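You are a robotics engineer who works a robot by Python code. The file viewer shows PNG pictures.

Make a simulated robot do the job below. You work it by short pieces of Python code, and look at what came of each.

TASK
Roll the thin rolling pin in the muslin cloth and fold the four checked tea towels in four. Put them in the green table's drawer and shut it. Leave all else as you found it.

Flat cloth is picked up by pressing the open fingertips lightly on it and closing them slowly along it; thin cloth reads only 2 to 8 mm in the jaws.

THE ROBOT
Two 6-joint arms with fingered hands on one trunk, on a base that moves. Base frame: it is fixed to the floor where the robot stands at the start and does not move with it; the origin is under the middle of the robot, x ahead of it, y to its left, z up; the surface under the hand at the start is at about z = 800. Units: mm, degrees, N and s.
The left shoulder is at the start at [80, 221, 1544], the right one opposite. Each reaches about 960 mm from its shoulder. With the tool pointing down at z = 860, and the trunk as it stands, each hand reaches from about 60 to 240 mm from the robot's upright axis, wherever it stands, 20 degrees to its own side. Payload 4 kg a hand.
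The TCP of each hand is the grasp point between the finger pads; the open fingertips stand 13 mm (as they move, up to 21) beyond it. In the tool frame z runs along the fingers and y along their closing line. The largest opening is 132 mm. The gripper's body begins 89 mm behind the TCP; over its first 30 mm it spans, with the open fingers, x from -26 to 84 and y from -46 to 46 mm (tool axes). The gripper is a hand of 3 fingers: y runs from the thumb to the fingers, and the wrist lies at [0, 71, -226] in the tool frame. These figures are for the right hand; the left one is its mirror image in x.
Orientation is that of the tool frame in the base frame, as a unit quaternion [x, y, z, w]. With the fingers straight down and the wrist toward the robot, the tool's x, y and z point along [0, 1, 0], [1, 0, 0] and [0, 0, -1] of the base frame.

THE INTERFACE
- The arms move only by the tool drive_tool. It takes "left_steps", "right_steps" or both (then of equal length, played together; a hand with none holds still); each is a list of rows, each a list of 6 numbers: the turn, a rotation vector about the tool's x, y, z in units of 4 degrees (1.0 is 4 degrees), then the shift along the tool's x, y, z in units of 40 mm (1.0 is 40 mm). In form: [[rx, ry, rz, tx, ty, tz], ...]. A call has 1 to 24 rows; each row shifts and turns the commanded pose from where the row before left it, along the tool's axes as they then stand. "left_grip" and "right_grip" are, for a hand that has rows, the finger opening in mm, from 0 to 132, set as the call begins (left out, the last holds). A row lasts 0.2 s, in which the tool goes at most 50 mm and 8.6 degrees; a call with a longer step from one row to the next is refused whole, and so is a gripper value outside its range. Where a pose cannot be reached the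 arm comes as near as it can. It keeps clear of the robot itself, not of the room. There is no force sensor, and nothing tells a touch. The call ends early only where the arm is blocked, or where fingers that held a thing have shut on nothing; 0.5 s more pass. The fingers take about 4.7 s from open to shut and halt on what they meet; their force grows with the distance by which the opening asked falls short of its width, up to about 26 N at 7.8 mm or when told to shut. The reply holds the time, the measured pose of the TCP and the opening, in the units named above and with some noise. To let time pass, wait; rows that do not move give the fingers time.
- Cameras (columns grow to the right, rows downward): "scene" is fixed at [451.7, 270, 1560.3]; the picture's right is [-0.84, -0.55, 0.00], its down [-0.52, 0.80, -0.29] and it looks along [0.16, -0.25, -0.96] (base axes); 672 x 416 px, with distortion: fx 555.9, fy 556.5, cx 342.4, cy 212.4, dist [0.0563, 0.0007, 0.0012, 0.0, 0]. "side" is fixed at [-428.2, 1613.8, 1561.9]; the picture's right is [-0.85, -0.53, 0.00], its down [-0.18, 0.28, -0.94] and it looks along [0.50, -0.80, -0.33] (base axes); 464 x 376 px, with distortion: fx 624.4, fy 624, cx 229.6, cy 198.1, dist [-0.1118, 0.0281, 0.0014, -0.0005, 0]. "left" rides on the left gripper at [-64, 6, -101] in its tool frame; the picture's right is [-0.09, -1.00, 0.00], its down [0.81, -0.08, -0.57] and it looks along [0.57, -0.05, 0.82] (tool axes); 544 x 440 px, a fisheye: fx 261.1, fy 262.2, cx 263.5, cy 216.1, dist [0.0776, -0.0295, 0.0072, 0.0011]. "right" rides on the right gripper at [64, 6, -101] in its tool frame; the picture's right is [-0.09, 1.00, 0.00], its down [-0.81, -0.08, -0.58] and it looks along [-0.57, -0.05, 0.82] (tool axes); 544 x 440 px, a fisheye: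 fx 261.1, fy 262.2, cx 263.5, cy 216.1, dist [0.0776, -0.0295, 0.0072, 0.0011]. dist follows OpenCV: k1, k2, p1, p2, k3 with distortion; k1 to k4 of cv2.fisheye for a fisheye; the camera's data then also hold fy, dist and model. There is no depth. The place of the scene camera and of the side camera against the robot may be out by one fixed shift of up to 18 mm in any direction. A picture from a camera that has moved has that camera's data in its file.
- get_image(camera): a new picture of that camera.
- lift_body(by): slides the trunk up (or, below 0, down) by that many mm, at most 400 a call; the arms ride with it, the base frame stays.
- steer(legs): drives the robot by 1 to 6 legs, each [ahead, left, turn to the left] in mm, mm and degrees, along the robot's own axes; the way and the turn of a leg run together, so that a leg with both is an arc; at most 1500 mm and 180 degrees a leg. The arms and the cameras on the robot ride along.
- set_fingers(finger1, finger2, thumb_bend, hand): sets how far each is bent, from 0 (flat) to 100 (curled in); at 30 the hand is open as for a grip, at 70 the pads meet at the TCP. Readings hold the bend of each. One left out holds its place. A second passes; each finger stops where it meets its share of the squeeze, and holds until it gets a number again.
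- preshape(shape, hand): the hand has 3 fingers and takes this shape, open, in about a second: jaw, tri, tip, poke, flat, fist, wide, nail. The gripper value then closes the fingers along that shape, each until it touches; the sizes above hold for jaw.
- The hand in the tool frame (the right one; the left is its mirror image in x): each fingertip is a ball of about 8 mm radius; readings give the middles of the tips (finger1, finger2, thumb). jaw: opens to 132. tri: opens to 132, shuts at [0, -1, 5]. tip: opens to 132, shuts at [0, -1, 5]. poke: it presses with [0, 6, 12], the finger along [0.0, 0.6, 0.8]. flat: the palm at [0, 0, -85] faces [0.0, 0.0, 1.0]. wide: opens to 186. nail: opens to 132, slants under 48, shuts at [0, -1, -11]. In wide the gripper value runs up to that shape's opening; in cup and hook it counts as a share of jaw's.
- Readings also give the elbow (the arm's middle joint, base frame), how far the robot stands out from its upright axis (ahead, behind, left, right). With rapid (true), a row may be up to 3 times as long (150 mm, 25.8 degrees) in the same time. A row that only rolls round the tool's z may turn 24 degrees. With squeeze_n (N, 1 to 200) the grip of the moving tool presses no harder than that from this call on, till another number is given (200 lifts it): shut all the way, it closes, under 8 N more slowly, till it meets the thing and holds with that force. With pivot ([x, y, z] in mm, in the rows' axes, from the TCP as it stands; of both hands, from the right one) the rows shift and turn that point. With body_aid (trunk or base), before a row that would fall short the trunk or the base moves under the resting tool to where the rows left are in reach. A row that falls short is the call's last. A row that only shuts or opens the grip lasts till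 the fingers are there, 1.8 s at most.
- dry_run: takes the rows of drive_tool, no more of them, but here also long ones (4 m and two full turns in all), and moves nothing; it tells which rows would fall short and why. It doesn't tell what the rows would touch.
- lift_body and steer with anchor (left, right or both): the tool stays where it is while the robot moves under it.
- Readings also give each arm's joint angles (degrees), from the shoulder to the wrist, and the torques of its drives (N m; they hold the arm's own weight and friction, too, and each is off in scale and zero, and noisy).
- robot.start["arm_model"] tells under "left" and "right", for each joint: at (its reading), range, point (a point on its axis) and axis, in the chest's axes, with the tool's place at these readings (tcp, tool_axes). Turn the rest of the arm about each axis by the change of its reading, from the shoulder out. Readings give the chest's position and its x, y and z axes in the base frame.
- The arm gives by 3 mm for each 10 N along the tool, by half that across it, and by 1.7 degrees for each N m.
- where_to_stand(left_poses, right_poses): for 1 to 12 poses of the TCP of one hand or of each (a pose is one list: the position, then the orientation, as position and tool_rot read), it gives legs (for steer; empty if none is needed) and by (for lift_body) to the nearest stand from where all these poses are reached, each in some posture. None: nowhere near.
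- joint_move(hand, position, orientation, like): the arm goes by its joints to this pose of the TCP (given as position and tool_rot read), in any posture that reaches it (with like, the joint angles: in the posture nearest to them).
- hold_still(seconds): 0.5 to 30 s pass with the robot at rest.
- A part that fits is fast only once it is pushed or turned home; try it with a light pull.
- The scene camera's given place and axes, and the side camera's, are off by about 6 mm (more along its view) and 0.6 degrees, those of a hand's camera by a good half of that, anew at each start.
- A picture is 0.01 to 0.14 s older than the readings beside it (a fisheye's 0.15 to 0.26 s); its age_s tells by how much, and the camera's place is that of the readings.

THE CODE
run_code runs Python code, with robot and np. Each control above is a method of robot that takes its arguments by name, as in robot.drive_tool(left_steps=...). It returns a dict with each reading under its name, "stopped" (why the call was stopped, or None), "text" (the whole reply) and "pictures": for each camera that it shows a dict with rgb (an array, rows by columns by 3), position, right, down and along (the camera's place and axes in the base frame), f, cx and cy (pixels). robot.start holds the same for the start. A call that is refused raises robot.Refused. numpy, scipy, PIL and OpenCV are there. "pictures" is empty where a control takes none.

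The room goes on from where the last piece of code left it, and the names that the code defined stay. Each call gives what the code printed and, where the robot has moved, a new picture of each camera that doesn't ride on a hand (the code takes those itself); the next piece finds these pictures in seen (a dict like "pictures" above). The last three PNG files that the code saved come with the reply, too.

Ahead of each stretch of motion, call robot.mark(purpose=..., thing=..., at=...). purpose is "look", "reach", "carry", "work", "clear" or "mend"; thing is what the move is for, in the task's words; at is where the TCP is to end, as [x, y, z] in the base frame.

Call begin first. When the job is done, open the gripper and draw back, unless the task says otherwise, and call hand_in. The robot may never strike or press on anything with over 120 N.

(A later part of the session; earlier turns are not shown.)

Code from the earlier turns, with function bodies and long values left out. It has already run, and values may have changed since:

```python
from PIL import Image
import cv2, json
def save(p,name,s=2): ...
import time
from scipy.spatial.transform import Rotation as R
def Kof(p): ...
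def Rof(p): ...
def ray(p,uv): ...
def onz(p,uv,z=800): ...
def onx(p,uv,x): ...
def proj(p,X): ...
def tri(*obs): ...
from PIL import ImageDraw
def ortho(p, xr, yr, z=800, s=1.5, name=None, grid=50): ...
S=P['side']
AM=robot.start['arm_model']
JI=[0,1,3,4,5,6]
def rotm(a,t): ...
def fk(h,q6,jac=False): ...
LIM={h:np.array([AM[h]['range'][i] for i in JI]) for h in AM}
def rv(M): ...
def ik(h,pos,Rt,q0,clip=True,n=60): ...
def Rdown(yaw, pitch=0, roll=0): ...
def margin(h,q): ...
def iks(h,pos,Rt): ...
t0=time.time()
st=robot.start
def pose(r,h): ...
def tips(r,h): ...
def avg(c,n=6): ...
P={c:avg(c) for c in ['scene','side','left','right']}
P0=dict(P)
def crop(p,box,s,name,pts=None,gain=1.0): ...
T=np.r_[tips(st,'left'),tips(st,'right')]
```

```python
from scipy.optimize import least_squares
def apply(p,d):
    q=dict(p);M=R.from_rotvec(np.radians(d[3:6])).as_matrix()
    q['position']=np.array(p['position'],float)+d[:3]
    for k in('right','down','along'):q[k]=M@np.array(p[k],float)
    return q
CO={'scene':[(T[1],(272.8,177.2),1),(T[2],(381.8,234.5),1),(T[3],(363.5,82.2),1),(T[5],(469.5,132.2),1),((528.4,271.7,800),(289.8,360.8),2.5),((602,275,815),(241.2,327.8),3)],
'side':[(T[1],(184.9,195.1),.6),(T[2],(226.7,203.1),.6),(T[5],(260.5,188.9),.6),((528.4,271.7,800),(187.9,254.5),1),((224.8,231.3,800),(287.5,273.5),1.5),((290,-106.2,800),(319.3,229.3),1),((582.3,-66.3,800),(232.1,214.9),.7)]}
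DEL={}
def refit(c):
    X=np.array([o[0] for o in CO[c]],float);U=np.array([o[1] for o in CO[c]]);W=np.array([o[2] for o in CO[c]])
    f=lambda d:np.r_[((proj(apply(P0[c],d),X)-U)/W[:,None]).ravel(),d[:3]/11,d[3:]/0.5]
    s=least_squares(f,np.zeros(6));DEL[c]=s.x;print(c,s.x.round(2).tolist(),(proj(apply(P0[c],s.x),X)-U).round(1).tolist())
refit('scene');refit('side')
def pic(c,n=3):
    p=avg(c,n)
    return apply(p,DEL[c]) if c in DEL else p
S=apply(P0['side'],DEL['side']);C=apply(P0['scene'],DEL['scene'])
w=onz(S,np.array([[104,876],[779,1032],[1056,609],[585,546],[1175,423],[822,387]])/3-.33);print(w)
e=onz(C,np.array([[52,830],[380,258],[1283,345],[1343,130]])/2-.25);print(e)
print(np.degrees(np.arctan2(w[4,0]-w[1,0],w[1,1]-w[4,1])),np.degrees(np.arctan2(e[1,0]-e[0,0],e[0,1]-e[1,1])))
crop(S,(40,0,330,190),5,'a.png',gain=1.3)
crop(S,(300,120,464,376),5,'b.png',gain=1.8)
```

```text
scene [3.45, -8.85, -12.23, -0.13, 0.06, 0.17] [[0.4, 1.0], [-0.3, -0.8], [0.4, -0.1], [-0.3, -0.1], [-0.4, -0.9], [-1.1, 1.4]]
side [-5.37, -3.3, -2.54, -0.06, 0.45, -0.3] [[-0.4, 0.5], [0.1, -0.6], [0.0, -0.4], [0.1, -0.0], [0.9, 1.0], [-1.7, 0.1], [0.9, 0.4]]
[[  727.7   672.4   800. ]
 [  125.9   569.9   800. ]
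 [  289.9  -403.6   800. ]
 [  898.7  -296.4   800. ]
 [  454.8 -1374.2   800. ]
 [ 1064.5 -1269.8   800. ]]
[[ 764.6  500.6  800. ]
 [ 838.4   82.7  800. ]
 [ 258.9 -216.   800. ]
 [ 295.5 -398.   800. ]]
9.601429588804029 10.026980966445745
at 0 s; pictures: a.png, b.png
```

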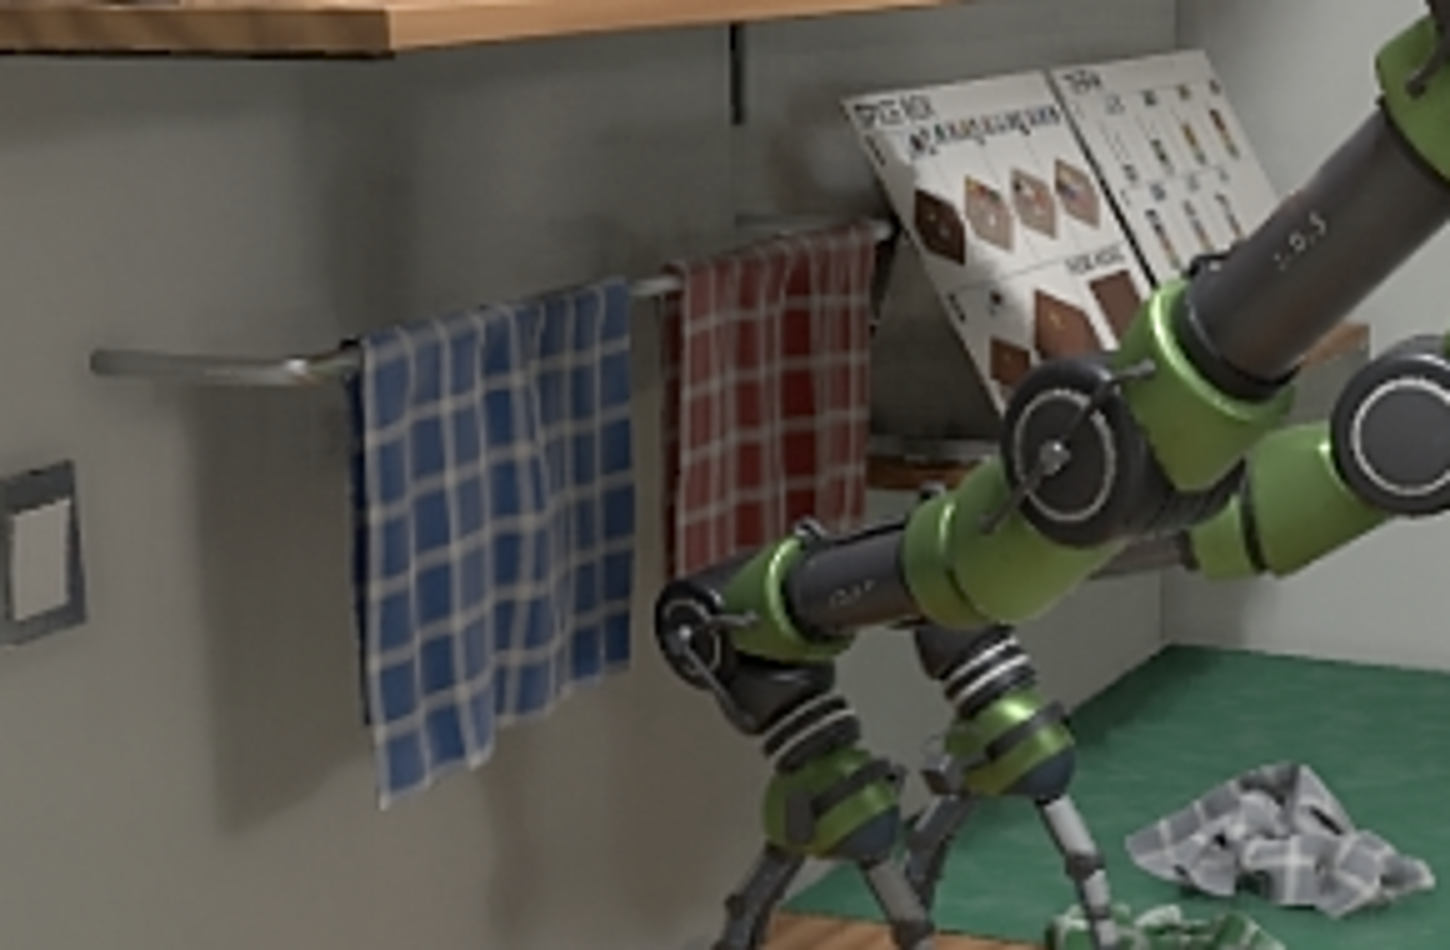

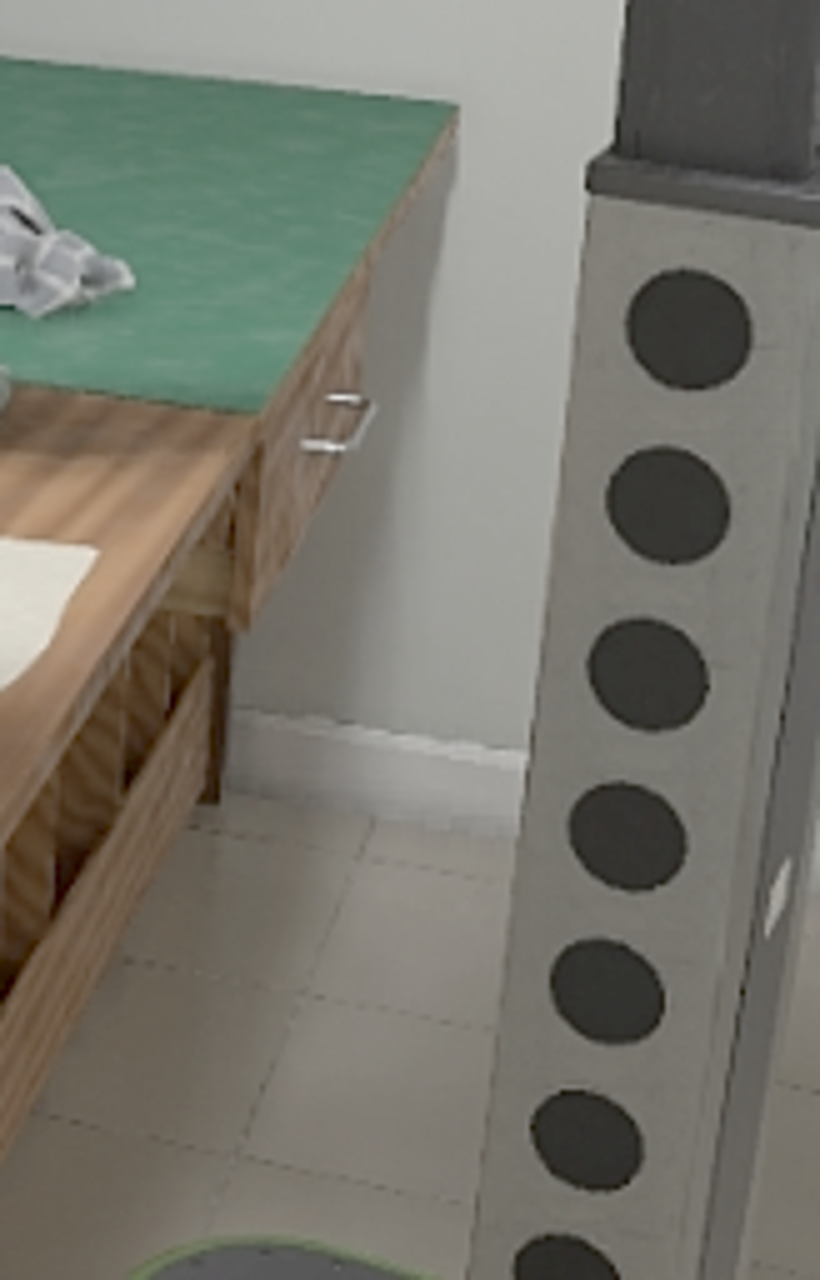

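```python
TH=9.8
MT=R.from_euler('z',TH,degrees=True).as_matrix()   # table->base
def B(p): return np.array(p,float)@MT.T
def U(p): return np.array(p,float)@MT
def tcam(p):
    q=dict(p)
    for k in('position','right','down','along'):q[k]=U(p[k])
    return q
St,Ct=tcam(S),tcam(C)
print('blue BL',tri((St,(116.5,160.5)),(Ct,(7,369))),'BR',tri((St,(165.1,132.5)),(Ct,(183,76))))
sa=lambda L:np.array(L)/5+[39.5,-.5]
for u in (720,740):
  print(u,'rail/towel',onx(St,sa([[300,370],[362,340],[625,278],[680,262],[872,222],[892,230],[385,805],[628,665],[365,725]]),u))
print('wall mount',onx(St,sa([[95,361],[738,222],[738,120]]),845))
sb=lambda L:np.array(L)/5+[299.5,119.5]
print('drawer',onx(St,sb([[262,425],[248,628],[370,275],[362,440],[305,444],[330,398]]),217))
print('handle',onx(St,sb([[348,448],[375,402]]),180))
print('base rim',onz(St,sb([[260,1238],[135,1278]]),300),onz(St,sb([[260,1238],[135,1278]]),200))
print('shelf',onx(St,sa([[390,55],[390,10],[940,5]]),620),onx(St,sa([[390,55],[390,10],[940,5]]),560))
print('book',onx(St,sa([[840,98],[1203,50]]),800),onx(St,sa([[1368,325],[1368,355],[870,460]]),650))
print('shelf scene',onz(Ct,[[0,34],[21,0]],1450),onz(Ct,[[0,34],[21,0]],1400))
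print('muslin',U([[528.4,271.7,800],[224.8,231.3,800],[290,-106.2,800],[582.3,-66.3,800]]),'pin',U([[602,275,815],[634,-25,815]]))
```

```text
blue BL (array([ 735.1,  269. , 1088.8]), [1.8, 1.8]) BR (array([ 728.1,   -6.3, 1105.1]), [0.1, 0.1])
720 rail/towel [[ 720.   347.5 1334.9]
 [ 720.   289.7 1342.4]
 [ 720.     0.7 1342.6]
 [ 720.   -71.7 1344.6]
 [ 720.  -368.5 1342.2]
 [ 720.  -404.2 1333.4]
 [ 720.   289.8 1095.2]
 [ 720.     8.7 1109.2]
 [ 720.   305.2 1143. ]]
740 rail/towel [[ 740.   317.4 1329.7]
 [ 740.   258.3 1337.4]
 [ 740.   -37.4 1337.6]
 [ 740.  -111.4 1339.7]
 [ 740.  -415.  1337.2]
 [ 740.  -451.5 1328.3]
 [ 740.   258.4 1084.6]
 [ 740.   -29.1 1098.9]
 [ 740.   274.1 1133.5]]
wall mount [[ 845.   346.3 1333. ]
 [ 845.  -413.9 1333. ]
 [ 845.  -415.8 1405.4]]
drawer [[ 217.  -455.   790.3]
 [ 217.  -463.4  627.3]
 [ 217.  -930.2  766.8]
 [ 217.  -969.2  602.2]
 [ 217.  -655.4  706.6]
 [ 217.  -763.6  709.4]]
handle [[ 180.  -633.6  716.2]
 [ 180.  -761.4  711.9]]
base rim [[ 123.2 -177.7  300. ]
 [ 192.7 -100.5  300. ]] [[ 145.2 -323.7  200. ]
 [ 220.2 -240.3  200. ]]
shelf [[ 620.   412.8 1491.3]
 [ 620.   411.3 1511.1]
 [ 620.  -245.3 1494.2]] [[ 560.   509.7 1496.6]
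 [ 560.   508.3 1514.8]
 [ 560.   -97.4 1499.3]]
book [[  800.   -495.1  1417.8]
 [  800.  -1379.4  1418.2]] [[  650.  -1493.6  1142.9]
 [  650.  -1499.2  1111.3]
 [  650.   -202.4  1206.5]]
shelf scene [[ 582.2  145.1 1450. ]
 [ 582.8  136.6 1450. ]] [[ 627.7  127.3 1400. ]
 [ 628.6  114.5 1400. ]]
muslin [[ 566.9  177.8  800. ]
 [ 260.9  189.7  800. ]
 [ 267.7 -154.   800. ]
 [ 562.5 -164.4  800. ]] pin [[ 640.   168.5  815. ]
 [ 620.5 -132.5  815. ]]
at 0 s; pictures: none, as the robot has not moved
```

```python
from scipy.interpolate import PchipInterpolator
from scipy.spatial.transform import Slerp
LAST={'r':robot.start}
CMD={}
def tpose(r,h):
    p,Rr=pose(r,h);return U(p),MT.T@Rr
def sync(h=None):
    for k in ([h] if h else ['left','right']):CMD[k]=tpose(LAST['r'],k)
sync()
def qnow(h): return np.array(LAST['r'][h+'_joint angles'])[JI]
def chest(r=None):
    r=r or LAST['r'];return U(r['chest position']),MT.T@np.array(r['chest axes']).T
def ypr(Rr):
    Bm=np.array([[0,1,0],[1,0,0],[0,0,-1.]]).T
    e=R.from_matrix(Rr@Bm.T).as_euler('ZYX',degrees=True);return np.array([e[0],e[1],e[2]])
def show(r=None):
    r=r or LAST['r']
    for h in('left','right'):
        p,Rr=tpose(r,h);e=p-CMD[h][0];a=np.degrees(rv(Rr@CMD[h][1].T))
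        print(h[0].upper(),'pos',p,'err',e,'aerr',a,'w',r[h+'_width'],'q',qnow(h).round(0),'tips',np.array(r[h+'_fingertips']).round(1).tolist())
    print('t',r['time_s'],'chest',chest(r)[0],'base',r['robot x, y, heading'],'stopped',r['stopped'])
def W(p,yaw=0,pitch=0,roll=0): return (np.array(p,float),Rdown(yaw,pitch,roll))
def dense(h,wps,start=None,N=40):
    wps=[start or CMD[h]]+list(wps);return wps
def plan(paths,v=40,w=7.5,ease=True,nmin=1):
    # paths: {hand:[(p,R),...]} with equal counts; smooth through the waypoints
    full={h:[CMD[h]]+list(ws) for h,ws in paths.items()};n=len(next(iter(full.values())))
    assert all(len(f)==n for f in full.values())
    seg=np.array([max(max(np.linalg.norm(f[i+1][0]-f[i][0])/v,np.degrees(np.linalg.norm(rv(f[i+1][1]@f[i][1].T)))/w) for f in full.values()) for i in range(n-1)])
    seg=np.maximum(seg,1e-3);s=np.r_[0,np.cumsum(seg)]
    fp={h:PchipInterpolator(s,np.array([x[0] for x in f])) for h,f in full.items()}
    fr={h:Slerp(s,R.from_matrix(np.array([x[1] for x in f]))) for h,f in full.items()}
    ss=np.linspace(0,s[-1],400);d=np.zeros(399)
    for h in full:
        d=np.maximum(d,np.linalg.norm(np.diff(fp[h](ss),axis=0),axis=1)/v)
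        rr=fr[h](ss);d=np.maximum(d,np.degrees((rr[1:]*rr[:-1].inv()).magnitude())/w)
    L=np.r_[0,np.cumsum(d+1e-9)];tot=L[-1]
    m=max(nmin,int(np.ceil(tot+(1.3 if ease and tot>1 else 0))))
    wt=np.ones(m)
    if ease and m>=3:
        wt[0]=.55;wt[-1]=.4
        if m>=6:wt[-2]=.75
    t=np.cumsum(wt)/wt.sum()*tot;si=np.clip(np.interp(t,L,ss),0,s[-1]);si[-1]=s[-1]
    return {h:[(fp[h](x),fr[h](x).as_matrix()) for x in si] for h in full}
def rows_of(h,seq,start=None):
    p,Rr=start or CMD[h];out=[]
    for q,Q in seq:
        out.append(list(np.r_[np.degrees(rv(Rr.T@Q))/4,Rr.T@(q-p)/40].round(5)));p,Rr=q,Q
    return [[float(x) for x in r_] for r_ in out]
def track(h,seq,ch=None,q=None,verbose=True):
    cp,cR=ch or chest();q=qnow(h) if q is None else q;Qs=[];E=[];Wp=[]
    for p,Rr in seq:
        q,e=ik(h,cR.T@(p-cp),cR.T@Rr,q);Qs.append(q);E.append(e)
        pts=fk(h,q,True)[3];Wp.append([cp+cR@pts[2],cp+cR@pts[4]])
    Qs=np.array(Qs);Wp=np.array(Wp)
    if verbose:print(h,'n',len(seq),'maxerr %.1f'%max(E),'qmin',Qs.min(0).round(0),'qmax',Qs.max(0).round(0),'maxstep',np.abs(np.diff(np.r_[[Qs[0]],Qs],axis=0)).max().round(0),'end',Qs[-1].round(0),'elbow',Wp[-1,0].round(0),'wrist',Wp[-1,1].round(0))
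    return Qs,np.array(E),Wp
LOG=[]
def note(r):
    LAST['r']=r;LOG.append({k:v for k,v in r.items() if k not in('pictures','text')})
def run(seqs,grip=None,**kw):
    n=len(next(iter(seqs.values())));i=0;grip=grip or {}
    nch=int(np.ceil(n/24));sz=int(np.ceil(n/nch))
    while i<n:
        a=dict(kw)
        for h,sq in seqs.items():
            a[h+'_steps']=rows_of(h,sq[i:i+sz])
            if i==0 and h in grip:a[h+'_grip']=float(grip[h])
        r=robot.drive_tool(**a);note(r)
        for h,sq in seqs.items():CMD[h]=sq[min(i+sz,n)-1]
        if r['stopped']:
            print('STOPPED',r['stopped']);print(r['text'][:600]);return r
        i+=sz
    return r
def go(paths,grip=None,v=40,w=7.5,nmin=1,ease=True,check=True,**kw):
    sq=plan(paths,v,w,ease,nmin)
    if check:
        for h in sq:
            Qs,E,_=track(h,sq[h],verbose=False)
            if E.max()>check*6:
                track(h,sq[h]);raise RuntimeError('out of reach %s row %d'%(h,E.argmax()))
    return run(sq,grip,**kw)
def hold(hs,n,grip=None,**kw): return run({h:[CMD[h]]*n for h in hs},grip,**kw)
def lift(by,anchor=None):
    r=robot.lift_body(by=by,**({'anchor':anchor} if anchor else {}));note(r)
    for h in('left','right'):
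        if anchor not in(h,'both'):CMD[h]=(CMD[h][0]+[0,0,by],CMD[h][1])
    return r
def mark(purpose,thing,at): robot.mark(purpose=purpose,thing=thing,at=[float(x) for x in B(at).round(0)])
cp,cR=chest()
def CH(z,du=0,dv=0): return (np.array([cp[0]+du,cp[1]+dv,z]),cR)
for z in (1484,1460):
  print(z);track('left',[W((630,18,820),-3.7,17),W((350,13,822),0,17)],CH(z))
for z in (1544,1584):
  print(z);track('left',[W((287,160,815),0,0),W((400,160,830))],CH(z));track('right',[W((290,-132,815),0,0),W((400,-132,830))],CH(z))
for z in (1584,1500,1440,1380):
  print('roll',z)
  for h,vv in(('left',90),('right',-64)):track(h,[W((u,vv,880),0,80) for u in range(350,720,30)],CH(z))
```

```text
1484
left n 2 maxerr 82.2 qmin [ -17.    7.   31.   12. -115.   14.] qmax [  -7.   41.   73.   30. -115.   36.] maxstep 42.0 end [ -17.    7.   73.   30. -115.   36.] elbow [ 193.  165. 1117.] wrist [ 488.   15. 1024.]
1460
left n 2 maxerr 106.4 qmin [ -17.    6.   31.   12. -115.   14.] qmax [  -7.   42.   79.   32. -115.   39.] maxstep 48.0 end [ -17.    6.   79.   32. -115.   39.] elbow [ 188.  168. 1092.] wrist [ 491.   18. 1028.]
1544
left n 2 maxerr 10.1 qmin [  -1.  -17.   78.    5. -115.    8.] qmax [   3.   -1.   90.    7. -113.   11.] maxstep 16.0 end [   3.   -1.   78.    5. -115.    8.] elbow [ 148.  200. 1169.] wrist [ 471.  160. 1056.]
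right n 2 maxerr 0.1 qmin [ -27.   -4.   60.    9. -113.   14.] qmax [ -23.   13.   78.   12. -113.   18.] maxstep 18.0 end [ -23.   13.   60.    9. -113.   14.] elbow [ 161. -204. 1188.] wrist [ 471. -132. 1056.]
1584
left n 2 maxerr 0.0 qmin [  -1.  -14.   68.    5. -109.    7.] qmax [   3.    2.   81.    7. -106.   10.] maxstep 16.0 end [   3.    2.   68.    5. -109.    7.] elbow [ 166.  198. 1211.] wrist [ 471.  160. 1056.]
right n 2 maxerr 0.0 qmin [ -27.   -1.   47.    9. -105.   12.] qmax [ -23.   17.   68.   11. -103.   16.] maxstep 21.0 end [ -23.   17.   47.    9. -103.   12.] elbow [ 186. -198. 1238.] wrist [ 471. -132. 1056.]
roll 1584
left n 13 maxerr 289.7 qmin [   1.   25.   31.   19. -115.   18.] qmax [   5.   43.   31.   28. -115.   24.] maxstep 2.0 end [   5.   43.   31.   19. -115.   18.] elbow [ 398.  181. 1334.] wrist [ 714.  155. 1201.]
right n 13 maxerr 328.8 qmin [ -23.   43.    3.   14. -109.   11.] qmax [ -18.   58.    3.   24. -107.   17.] maxstep 2.0 end [ -18.   58.    3.   14. -107.   11.] elbow [ 377. -182. 1419.] wrist [ 656. -141. 1222.]
roll 1500
left n 13 maxerr 275.9 qmin [   3.   28.   31.   31. -115.   32.] qmax [   8.   46.   31.   41. -115.   39.] maxstep 2.0 end [   8.   46.   31.   31. -115.   32.] elbow [ 414.  192. 1269.] wrist [ 739.  179. 1157.]
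right n 13 maxerr 309.6 qmin [ -22.   46.    3.   18. -111.   16.] qmax [ -17.   63.    3.   33. -107.   26.] maxstep 2.0 end [ -17.   63.    3.   18. -107.   16.] elbow [ 389. -187. 1361.] wrist [ 682. -150. 1185.]
roll 1440
left n 13 maxerr 283.5 qmin [   2.   45.    2.   17. -115.   16.] qmax [   6.   64.    2.   33. -108.   27.] maxstep 2.0 end [   6.   64.    2.   17. -108.   16.] elbow [ 470.  178. 1312.] wrist [ 767.  157. 1140.]
right n 13 maxerr 301.7 qmin [ -20.   49.    3.   23. -113.   22.] qmax [ -16.   65.    3.   46. -108.   38.] maxstep 4.0 end [ -16.   65.    3.   23. -108.   22.] elbow [ 396. -194. 1319.] wrist [ 699. -162. 1158.]
roll 1380
left n 13 maxerr 303.3 qmin [   3.   40.   13.   28. -115.   30.] qmax [   8.   58.   22.   48. -115.   49.] maxstep 12.0 end [   8.   58.   22.   28. -115.   30.] elbow [ 453.  191. 1211.] wrist [ 782.  179. 1112.]
right n 13 maxerr 417.6 qmin [ -18.   50.    4.   59. -115.   50.] qmax [ -16.   55.    4.  163. -115.  155.] maxstep 23.0 end [ -18.   55.    4.  163. -115.  155.] elbow [ 368. -184. 1198.] wrist [ 639. -145.  990.]
at 0 s; pictures: none, as the robot has not moved
```

```python
def Rdown(yaw,pitch=0,roll=0):
    # yaw: heading of tool y; pitch>0: tool z leans toward tool +y; roll>0: z leans toward tool +x
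    Bm=np.array([[0,1,0],[1,0,0],[0,0,-1.]]).T
    return R.from_euler('z',yaw,degrees=True).as_matrix()@Bm@R.from_euler('XY',[-pitch,roll],degrees=True).as_matrix()
print(Rdown(0,30)[:,2],Rdown(0,0,30)[:,2])
for z in (1500,1484,1460):
  print(z);track('left',[W((630,18,820),-3.7,17),W((350,13,822),0,17)],CH(z))
for z in (1584,1500,1440,1380):
  print('roll',z)
  for h,vv in(('left',90),('right',-64)):track(h,[W((u,vv,880),0,80) for u in range(350,720,30)],CH(z))
```

```text
[ 0.5  0.  -0.9] [ 0.   0.5 -0.9]
1500
left n 2 maxerr 0.0 qmin [ -29.  -11.   36.    6. -103.   15.] qmax [-10.  34.  96.  15. -92.  40.] maxstep 60.0 end [ -29.  -11.   96.   15. -103.   40.] elbow [  90.  226. 1125.] wrist [ 352.   13. 1058.]
1484
left n 2 maxerr 0.0 qmin [ -29.  -11.   43.    6. -106.   16.] qmax [-10.  32.  99.  15. -97.  41.] maxstep 56.0 end [ -29.  -11.   99.   15. -106.   41.] elbow [  87.  227. 1109.] wrist [ 352.   13. 1058.]
1460
left n 2 maxerr 0.0 qmin [ -29.  -12.   51.    6. -109.   16.] qmax [ -10.   29.  104.   15. -102.   42.] maxstep 53.0 end [ -29.  -12.  104.   15. -109.   42.] elbow [  85.  229. 1085.] wrist [ 352.   13. 1058.]
roll 1584
left n 13 maxerr 0.2 qmin [-68. -26.  24. -54. -55.  51.] qmax [ -7.  22.  78. -38. -13. 110.] maxstep 15.0 end [ -7.  22.  24. -54. -13.  66.] elbow [ 287.  153. 1252.] wrist [500.  90. 989.]
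right n 13 maxerr 68.2 qmin [-69. -16.   2. -68. -45.  18.] qmax [-30.  37.  72.  -4.  -7.  93.] maxstep 47.0 end [-30.  26.  29.  -4. -17.  18.] elbow [ 227. -163. 1263.] wrist [ 467.  -75. 1033.]
roll 1500
left n 13 maxerr 0.1 qmin [-68. -34.  64. -45. -64.  29.] qmax [ -7.   8.  99. -19. -34.  98.] maxstep 13.0 end [ -7.   8.  64. -19. -34.  29.] elbow [ 201.  179. 1134.] wrist [500.  90. 989.]
right n 13 maxerr 0.2 qmin [-69. -23.  35. -42. -55.  40.] qmax [-30.  27.  94. -26. -27.  80.] maxstep 12.0 end [-30.  27.  35. -29. -27.  42.] elbow [ 233. -161. 1184.] wrist [500. -64. 989.]
roll 1440
left n 13 maxerr 0.1 qmin [-68. -38.  79. -42. -70.  24.] qmax [ -7.   4. 112. -15. -45.  92.] maxstep 13.0 end [ -7.   4.  79. -15. -45.  24.] elbow [ 179.  185. 1069.] wrist [500.  90. 989.]
right n 13 maxerr 0.3 qmin [-69. -27.  58. -39. -63.  31.] qmax [-30.  20. 106. -20. -41.  73.] maxstep 8.0 end [-30.  20.  58. -20. -41.  31.] elbow [ 194. -175. 1100.] wrist [500. -64. 989.]
roll 1380
left n 13 maxerr 0.1 qmin [-68. -41.  90. -40. -77.  20.] qmax [ -7.   3. 123. -13. -55.  86.] maxstep 13.0 end [ -7.   3.  90. -13. -55.  20.] elbow [ 171.  188. 1008.] wrist [500.  90. 989.]
right n 13 maxerr 0.1 qmin [-69. -29.  72. -36. -70.  26.] qmax [-30.  17. 118. -16. -52.  66.] maxstep 7.0 end [-30.  17.  72. -16. -52.  26.] elbow [ 180. -181. 1033.] wrist [500. -64. 989.]
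at 0 s; pictures: none, as the robot has not moved
```

```python
mark('reach','thin rolling pin',(630,18,820))
lift(-40);show()
r=go({'left':[W((622,18,856),-3.7,15)]},grip={'left':75},v=25,w=4);show()
print(r['pictures'].keys())
L1=tcam(pic('left'));C1=tcam(pic('scene'))
save(L1,'a.png');ortho(L1,(480,720),(-100,300),z=815.5,s=2.5,name='b.png',grid=20)
```

```text
L pos [591.1  -8.1 872.3] err [-0.3  0.2  0.2] aerr [0. 0. 0.] w 131.9 q [ -13.   41.   31.    9. -111.   13.] tips [[-12.1, 73.7, 4.6], [12.2, 73.8, 5.3], [-0.5, -75.2, 3.5]]
R pos [ 539.3 -174.7  873.6] err [-0.4 -0.1  0.2] aerr [0.  0.2 0. ] w 131.9 q [ -14.   34.   43.   10. -116.   16.] tips [[12.6, 74.4, 4.9], [-11.1, 73.6, 5.0], [0.0, -74.5, 4.4]]
t 1.2 chest [   4.6   -0.8 1503.1] base [-1.0, 5.2, -0.0] stopped None
L pos [620.   19.  857.1] err [-2.   1.   1.1] aerr [-0.1  0.  -0.1] w 75.7 q [ -10.   28.   52.    7. -104.   16.] tips [[-12.3, 44.7, 6.1], [12.4, 44.2, 6.1], [-0.2, -46.9, 4.4]]
R pos [ 539.8 -174.6  873.4] err [0. 0. 0.] aerr [0.  0.2 0. ] w 131.9 q [ -14.   34.   43.   10. -116.   16.] tips [[12.6, 74.4, 4.9], [-11.1, 73.6, 5.0], [0.0, -74.5, 4.4]]
t 3.6 chest [   4.9   -0.6 1503.1] base [-1.0, 5.2, -0.0] stopped None
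dict_keys([])
at 4 s; pictures: scene, side, a.png, b.png
```

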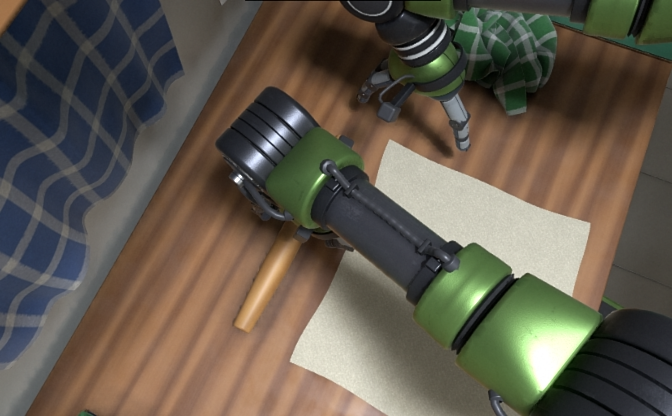

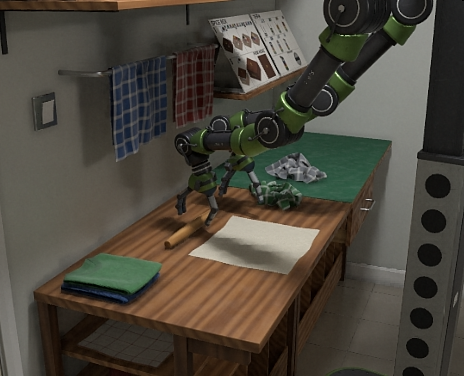

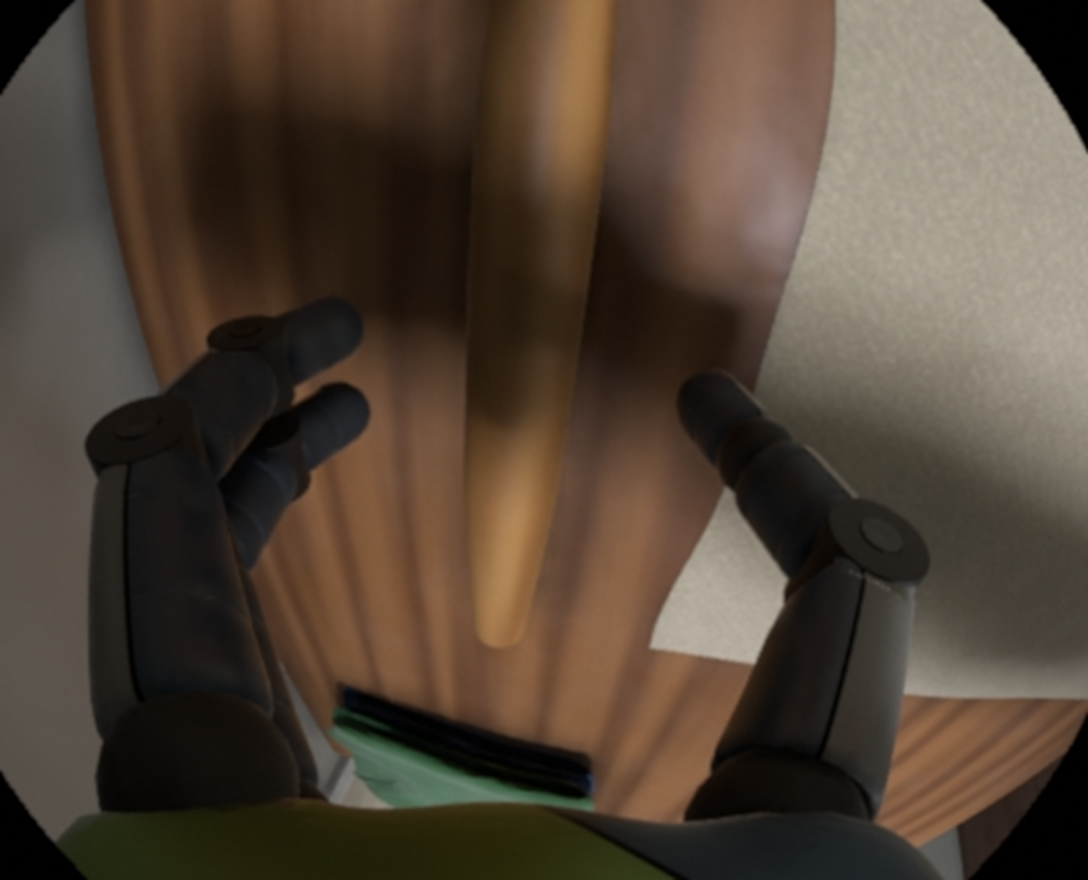

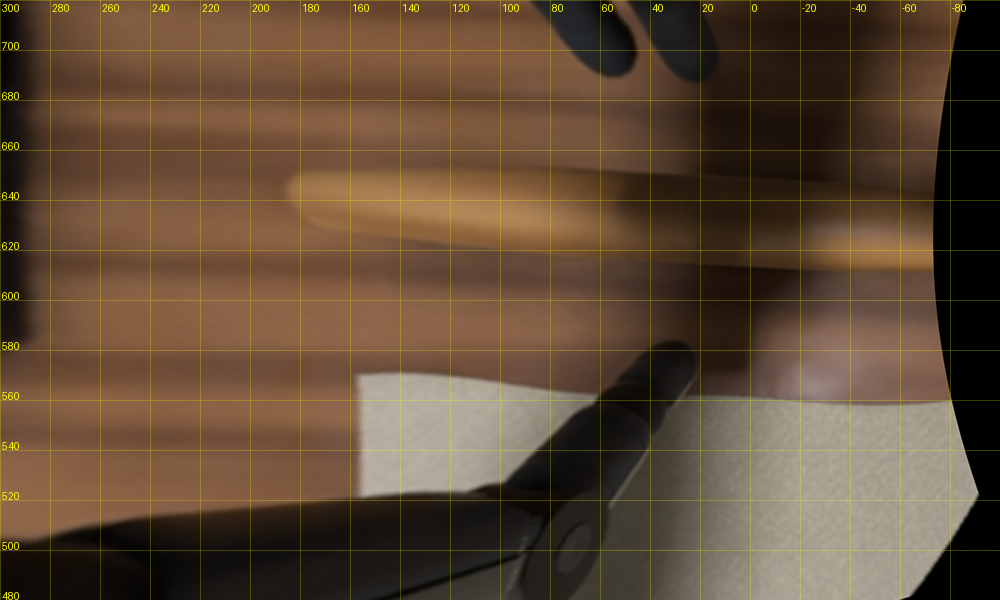

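```python
L0=tcam(P0['left']);R0=tcam(P0['right']);R1=tcam(pic('right'))
def subc(p,uv,w=4):
    g=cv2.cvtColor(p['rgb'],cv2.COLOR_RGB2HSV)[...,2].astype(np.float32)
    g=p['rgb'][...,2].astype(np.float32)
    c=cv2.cornerSubPix(g,np.array([[uv]],np.float32),(w,w),(-1,-1),(3,50,0.01));return c[0,0]
a0=subc(L0,(294,281.5));a1=subc(L1,(326,323));print(a0,a1,tri((L0,a0),(L1,a1)))
b0=subc(R0,(286.5,112));print(b0)
def zscan(pa,pb,xr,yr,zs):
    out=[]
    for z in zs:
        a=ortho(pa,xr,yr,z,1).astype(float)[...,2];b=ortho(pb,xr,yr,z,1).astype(float)[...,2]
        a=cv2.GaussianBlur(a,(0,0),1.5)-cv2.GaussianBlur(a,(0,0),8);b=cv2.GaussianBlur(b,(0,0),1.5)-cv2.GaussianBlur(b,(0,0),8)
        out.append(np.corrcoef(a.ravel(),b.ravel())[0,1])
    return zs[int(np.argmax(out))],round(max(out),3)
zs=np.arange(785,815,.5)
print('L corner',zscan(L0,L1,(540,600),(130,220),zs))
print('R corner',zscan(R0,R1,(500,590),(-190,-130),zs))
print('R corner2',zscan(R0,R1,(250,330),(-190,-130),zs))
ortho(C1,(200,850),(-450,350),800,1.4,'a.png');ortho(R1,(200,850),(-500,0),800,1.4,'b.png')
```

```text
[293.8 281.7] [324.3 323.4] (array([568.5, 169.1, 806.9]), [0.1, 0.1])
[286.5 112.5]
L corner (np.float64(806.5), np.float64(0.997))
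R corner (np.float64(793.0), np.float64(0.991))
R corner2 (np.float64(796.0), np.float64(0.997))
at 4 s; pictures: a.png, b.png
```

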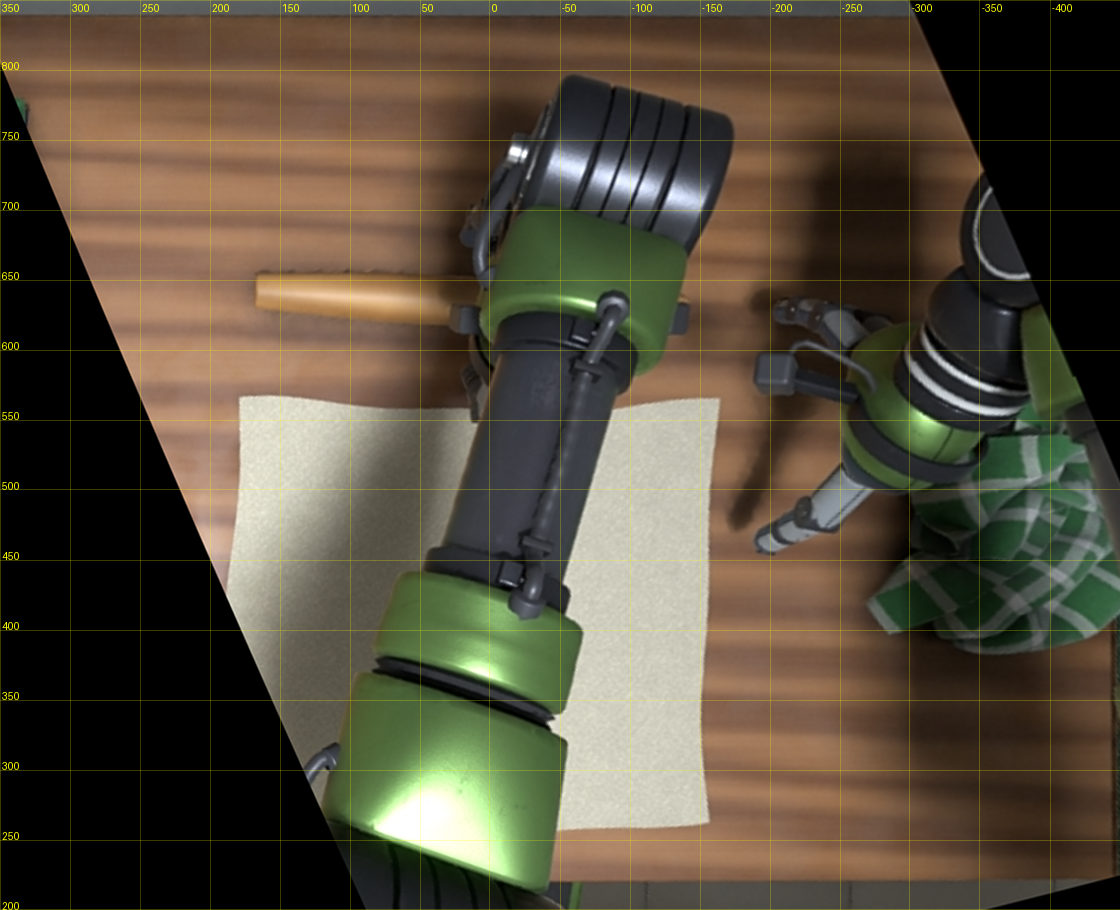

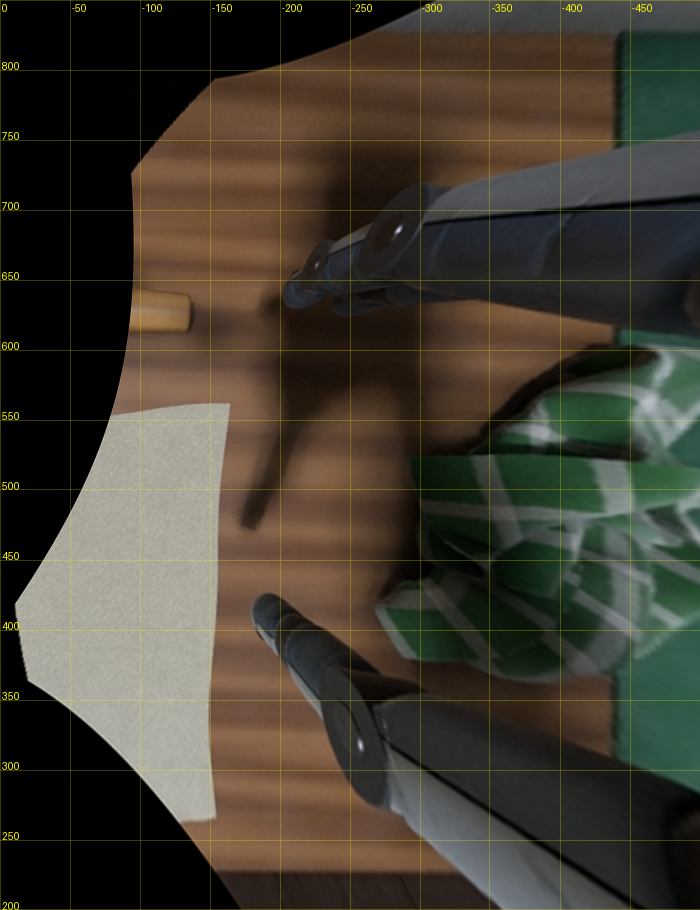

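```python
r=go({'left':[W((630.5,18,823),-3.7,15)]},grip={'left':48},v=12);show()
r=hold(['left'],1,grip={'left':0},squeeze_n=15);show()
save(pic('left'),'a.png')
```

```text
L pos [628.7  18.7 824.6] err [-1.8  0.7  1.6] aerr [-0.   0.1 -0.1] w 46.9 q [-10.  34.  36.   7. -94.  15.] tips [[-11.8, 32.1, 4.5], [13.0, 31.8, 5.2], [-0.2, -32.6, 5.5]]
R pos [ 539.7 -174.7  873.3] err [-0.  -0.1 -0.1] aerr [0.  0.2 0. ] w 131.9 q [ -14.   34.   43.   10. -116.   16.] tips [[12.6, 74.4, 4.9], [-11.1, 73.6, 5.0], [0.0, -74.5, 4.4]]
t 5.1 chest [   5.1   -0.7 1503.1] base [-1.0, 5.2, -0.0] stopped None
L pos [628.6  18.9 824.1] err [-1.9  0.9  1.1] aerr [-0.   0.1 -0.1] w 28.7 q [-10.  34.  36.   7. -94.  15.] tips [[-12.0, 23.3, 5.3], [12.4, 23.6, 5.2], [0.6, -21.5, 3.1]]
R pos [ 539.9 -174.6  873.3] err [ 0.1 -0.  -0.1] aerr [0.  0.2 0. ] w 131.9 q [ -14.   34.   43.   10. -116.   16.] tips [[12.6, 74.4, 4.9], [-11.1, 73.6, 5.0], [0.0, -74.5, 4.4]]
t 6.9 chest [   5.2   -0.7 1503.1] base [-1.0, 5.2, -0.0] stopped None
at 7 s; pictures: scene, side, a.png
```

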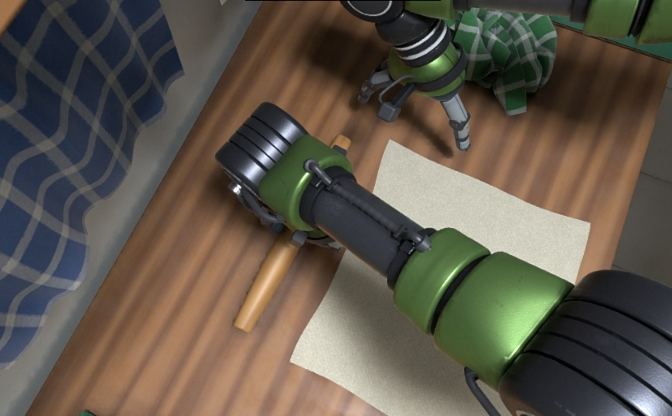

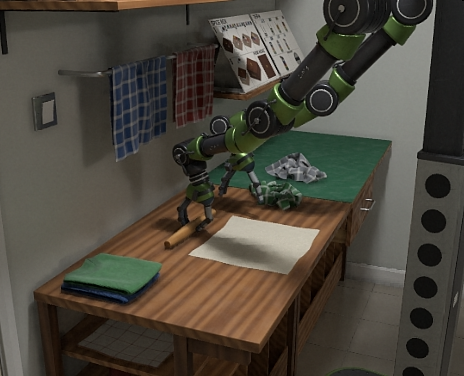

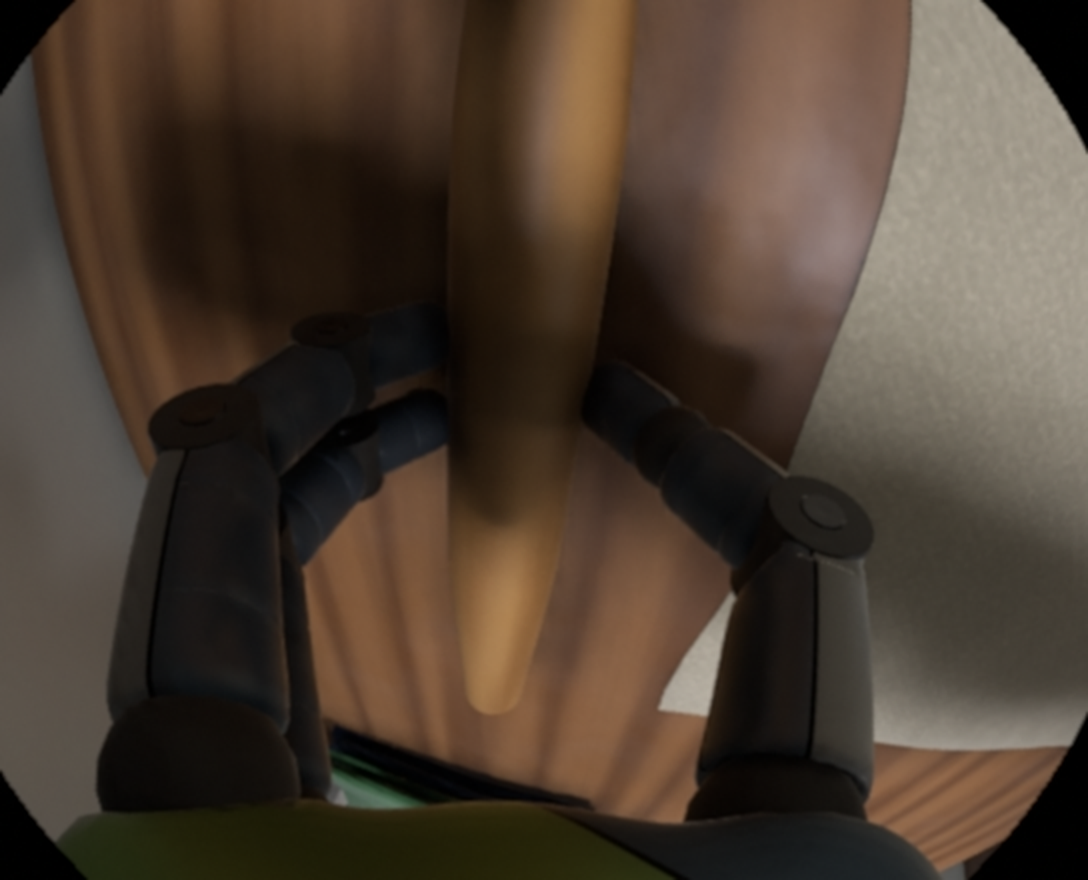

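```python
print(onz(L0,np.array([[985,795],[930,657]])/2,0),onz(L0,np.array([[985,795],[930,657]])/2,100))
a=ortho(L0,(-2000,300),(-1500,2500),0,.3,'a.png',grid=250);b=ortho(R0,(-2000,300),(-2500,1500),0,.3,'b.png',grid=250)
```

```text
[[-6061.4  8198.9     0. ]
 [-1240.7  2142.5    -0. ]] [[-5404.6  7381.6   100. ]
 [-1060.2  1923.7   100. ]]
at 7 s; pictures: a.png, b.png
```

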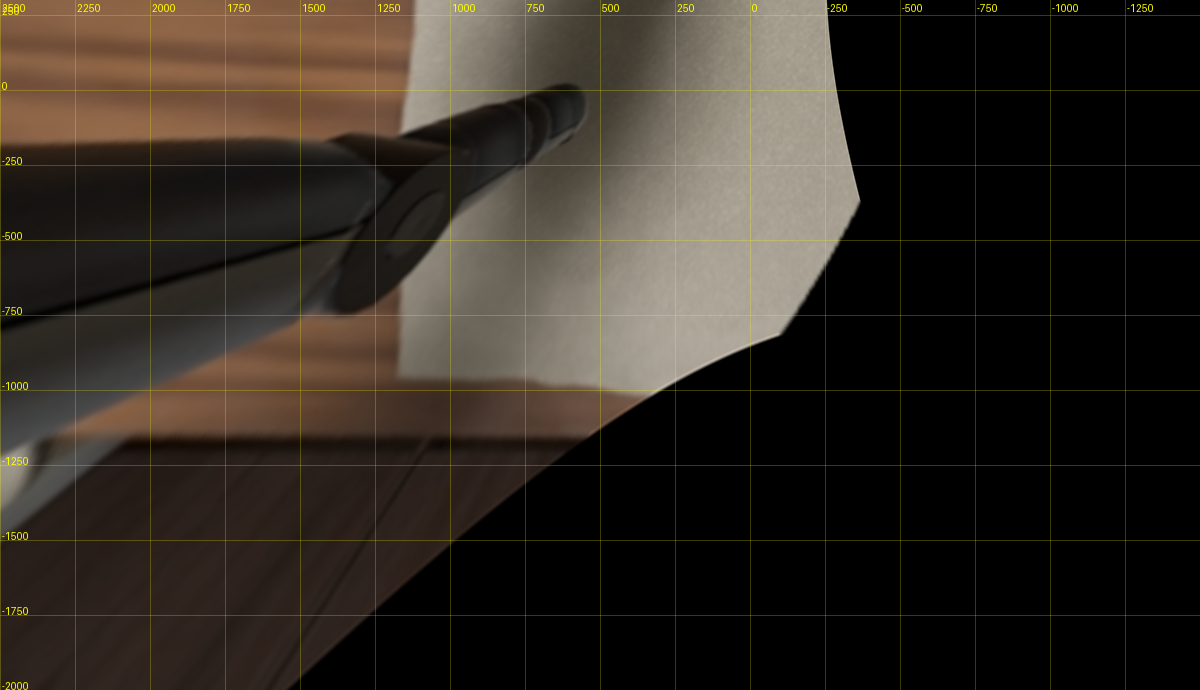

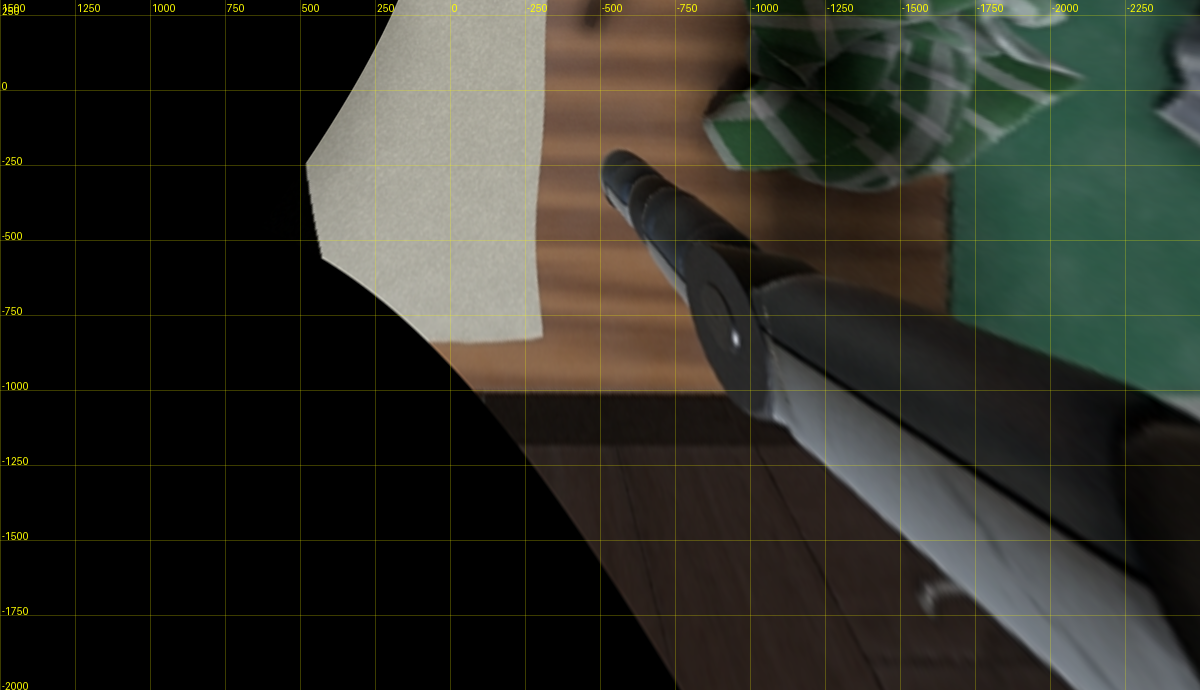

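```python
mark('carry','thin rolling pin',(352,15,826))
lift(55)
def steer(legs,anchor=None):
    r=robot.steer(legs=legs,**({'anchor':anchor} if anchor else {}));note(r)
    if r['stopped']:print('STOPPED',r['stopped'])
    sync();return r
steer([[-100,0,9.8]]);show()
r=go({'left':[W((385,16,868),0,15),W((352,16,842),0,15)],'right':[W((380,-215,885),0,5),W((320,-215,880),0,0)]},grip={'right':50},v=35);show()
L2=tcam(pic('left'));C2=tcam(pic('scene'))
ortho(L2,(200,600),(-100,300),801,2.2,'a.png',grid=20);ortho(C2,(200,700),(-300,350),801,1.6,'b.png');save(L2,'c.png')
```

```text
L pos [519.6 132.5 878.8] err [0. 0. 0.] aerr [0. 0. 0.] w 28.6 q [-10.  34.  36.   7. -94.  15.] tips [[-12.2, 22.0, 4.9], [11.1, 21.9, 5.4], [0.1, -22.9, 4.2]]
R pos [465.1 -72.9 927.3] err [0. 0. 0.] aerr [0. 0. 0.] w 131.9 q [ -14.   34.   43.   10. -116.   16.] tips [[12.6, 74.4, 4.9], [-11.1, 73.6, 5.0], [0.0, -74.5, 4.4]]
t 10.3 chest [ -90.3    7.8 1558.4] base [-98.3, -10.0, 9.7] stopped None
right n 9 maxerr 41.9 qmin [ -13.    5.   43.   -0. -115.   -0.] qmax [   0.   34.   77.    9. -115.   14.] maxstep 7.0 end [   0.    5.   77.   -0. -115.   -0.] elbow [  57. -213. 1188.] wrist [ 391. -215. 1108.]
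Traceback (most recent call last):
  File "code13", line 9, in <module>
    r=go({'left':[W((385,16,868),0,15),W((352,16,842),0,15)],'right':[W((380,-215,885),0,5),W((320,-215,880),0,0)]},grip={'right':50},v=35);show()
  File "code7", line 82, in go
    track(h,sq[h]);raise RuntimeError('out of reach %s row %d'%(h,E.argmax()))
                   ^^^^^^^^^^^^^^^^^^^^^^^^^^^^^^^^^^^^^^^^^^^^^^^^^^^^^^^^^^^
RuntimeError: out of reach right row 8
at 10 s; pictures: scene, side
```

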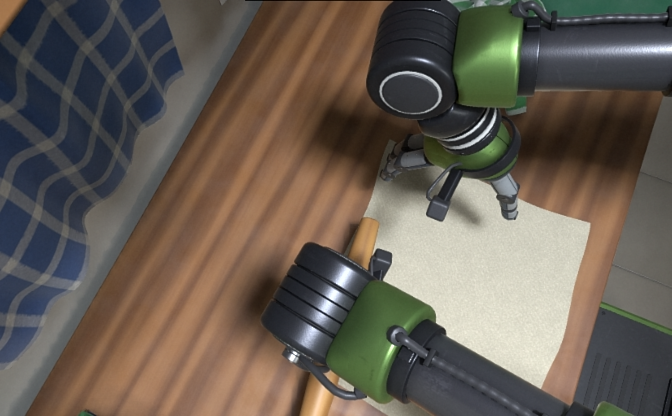

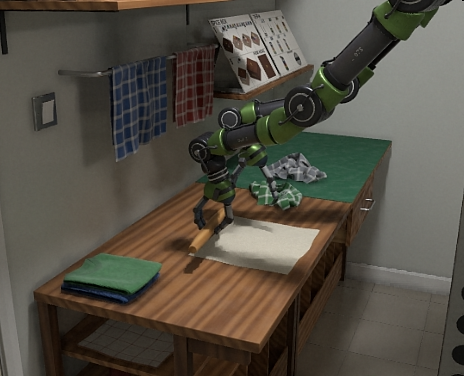

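```python
r=go({'left':[W((385,25,866),0,15),W((352,16,842),0,15)],'right':[W((350,-180,895),0,12),W((305,-185,872),0,12)]},grip={'right':44},v=35);show()
L2=tcam(pic('left'));C2=tcam(pic('scene'));R2=tcam(pic('right'))
ortho(L2,(200,600),(-100,300),801,2.2,'a.png',grid=20);ortho(C2,(200,700),(-300,350),801,1.6,'b.png');ortho(R2,(200,500),(-260,-40),801,3,'c.png',grid=20)
```

```text
right n 8 maxerr 28.0 qmin [ -13.   -4.   48.    2. -115.    5.] qmax [  -5.   31.   88.    9. -112.   14.] maxstep 11.0 end [  -5.   -4.   88.    2. -112.    5.] elbow [  -8. -212. 1181.] wrist [ 327. -185. 1107.]
Traceback (most recent call last):
  File "code14", line 2, in <module>
    r=go({'left':[W((385,25,866),0,15),W((352,16,842),0,15)],'right':[W((350,-180,895),0,12),W((305,-185,872),0,12)]},grip={'right':44},v=35);show()
  File "code7", line 82, in go
    track(h,sq[h]);raise RuntimeError('out of reach %s row %d'%(h,E.argmax()))
                   ^^^^^^^^^^^^^^^^^^^^^^^^^^^^^^^^^^^^^^^^^^^^^^^^^^^^^^^^^^^
RuntimeError: out of reach right row 2
at 10 s; pictures: none, as the robot has not moved
```

```python
r=go({'left':[W((470,95,878),-1,15),W((385,25,866),0,15),W((352,16,842),0,15)],'right':[W((425,-115,912),-3,12),W((340,-180,888),0,15),W((305,-185,868),0,12)]},grip={'right':44},v=35);show()
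L2=tcam(pic('left'));C2=tcam(pic('scene'));R2=tcam(pic('right'))
ortho(L2,(200,600),(-100,300),801,2.2,'a.png',grid=20);ortho(C2,(200,700),(-300,350),801,1.6,'b.png');ortho(R2,(200,500),(-260,-40),801,3,'c.png',grid=20)
```

```text
L pos [503.4 122.5 879.3] err [151.4 106.5  37.3] aerr [-0.   0.1  4.3] w 28.6 q [-11.  31.  42.   7. -97.  15.] tips [[-12.2, 22.0, 4.9], [11.1, 21.9, 5.4], [0.1, -22.9, 4.2]]
R pos [461.7 -74.8 926.6] err [156.7 110.2  58.6] aerr [-0.3 11.6 -0. ] w 44.7 q [ -14.   33.   44.   10. -116.   16.] tips [[12.4, 28.8, 4.5], [-12.1, 28.1, 4.2], [0.2, -28.1, 2.9]]
t 12.0 chest [ -94.     8.3 1558.5] base [-98.5, -10.0, 9.7] stopped None
at 12 s; pictures: scene, side, a.png, b.png, c.png
```

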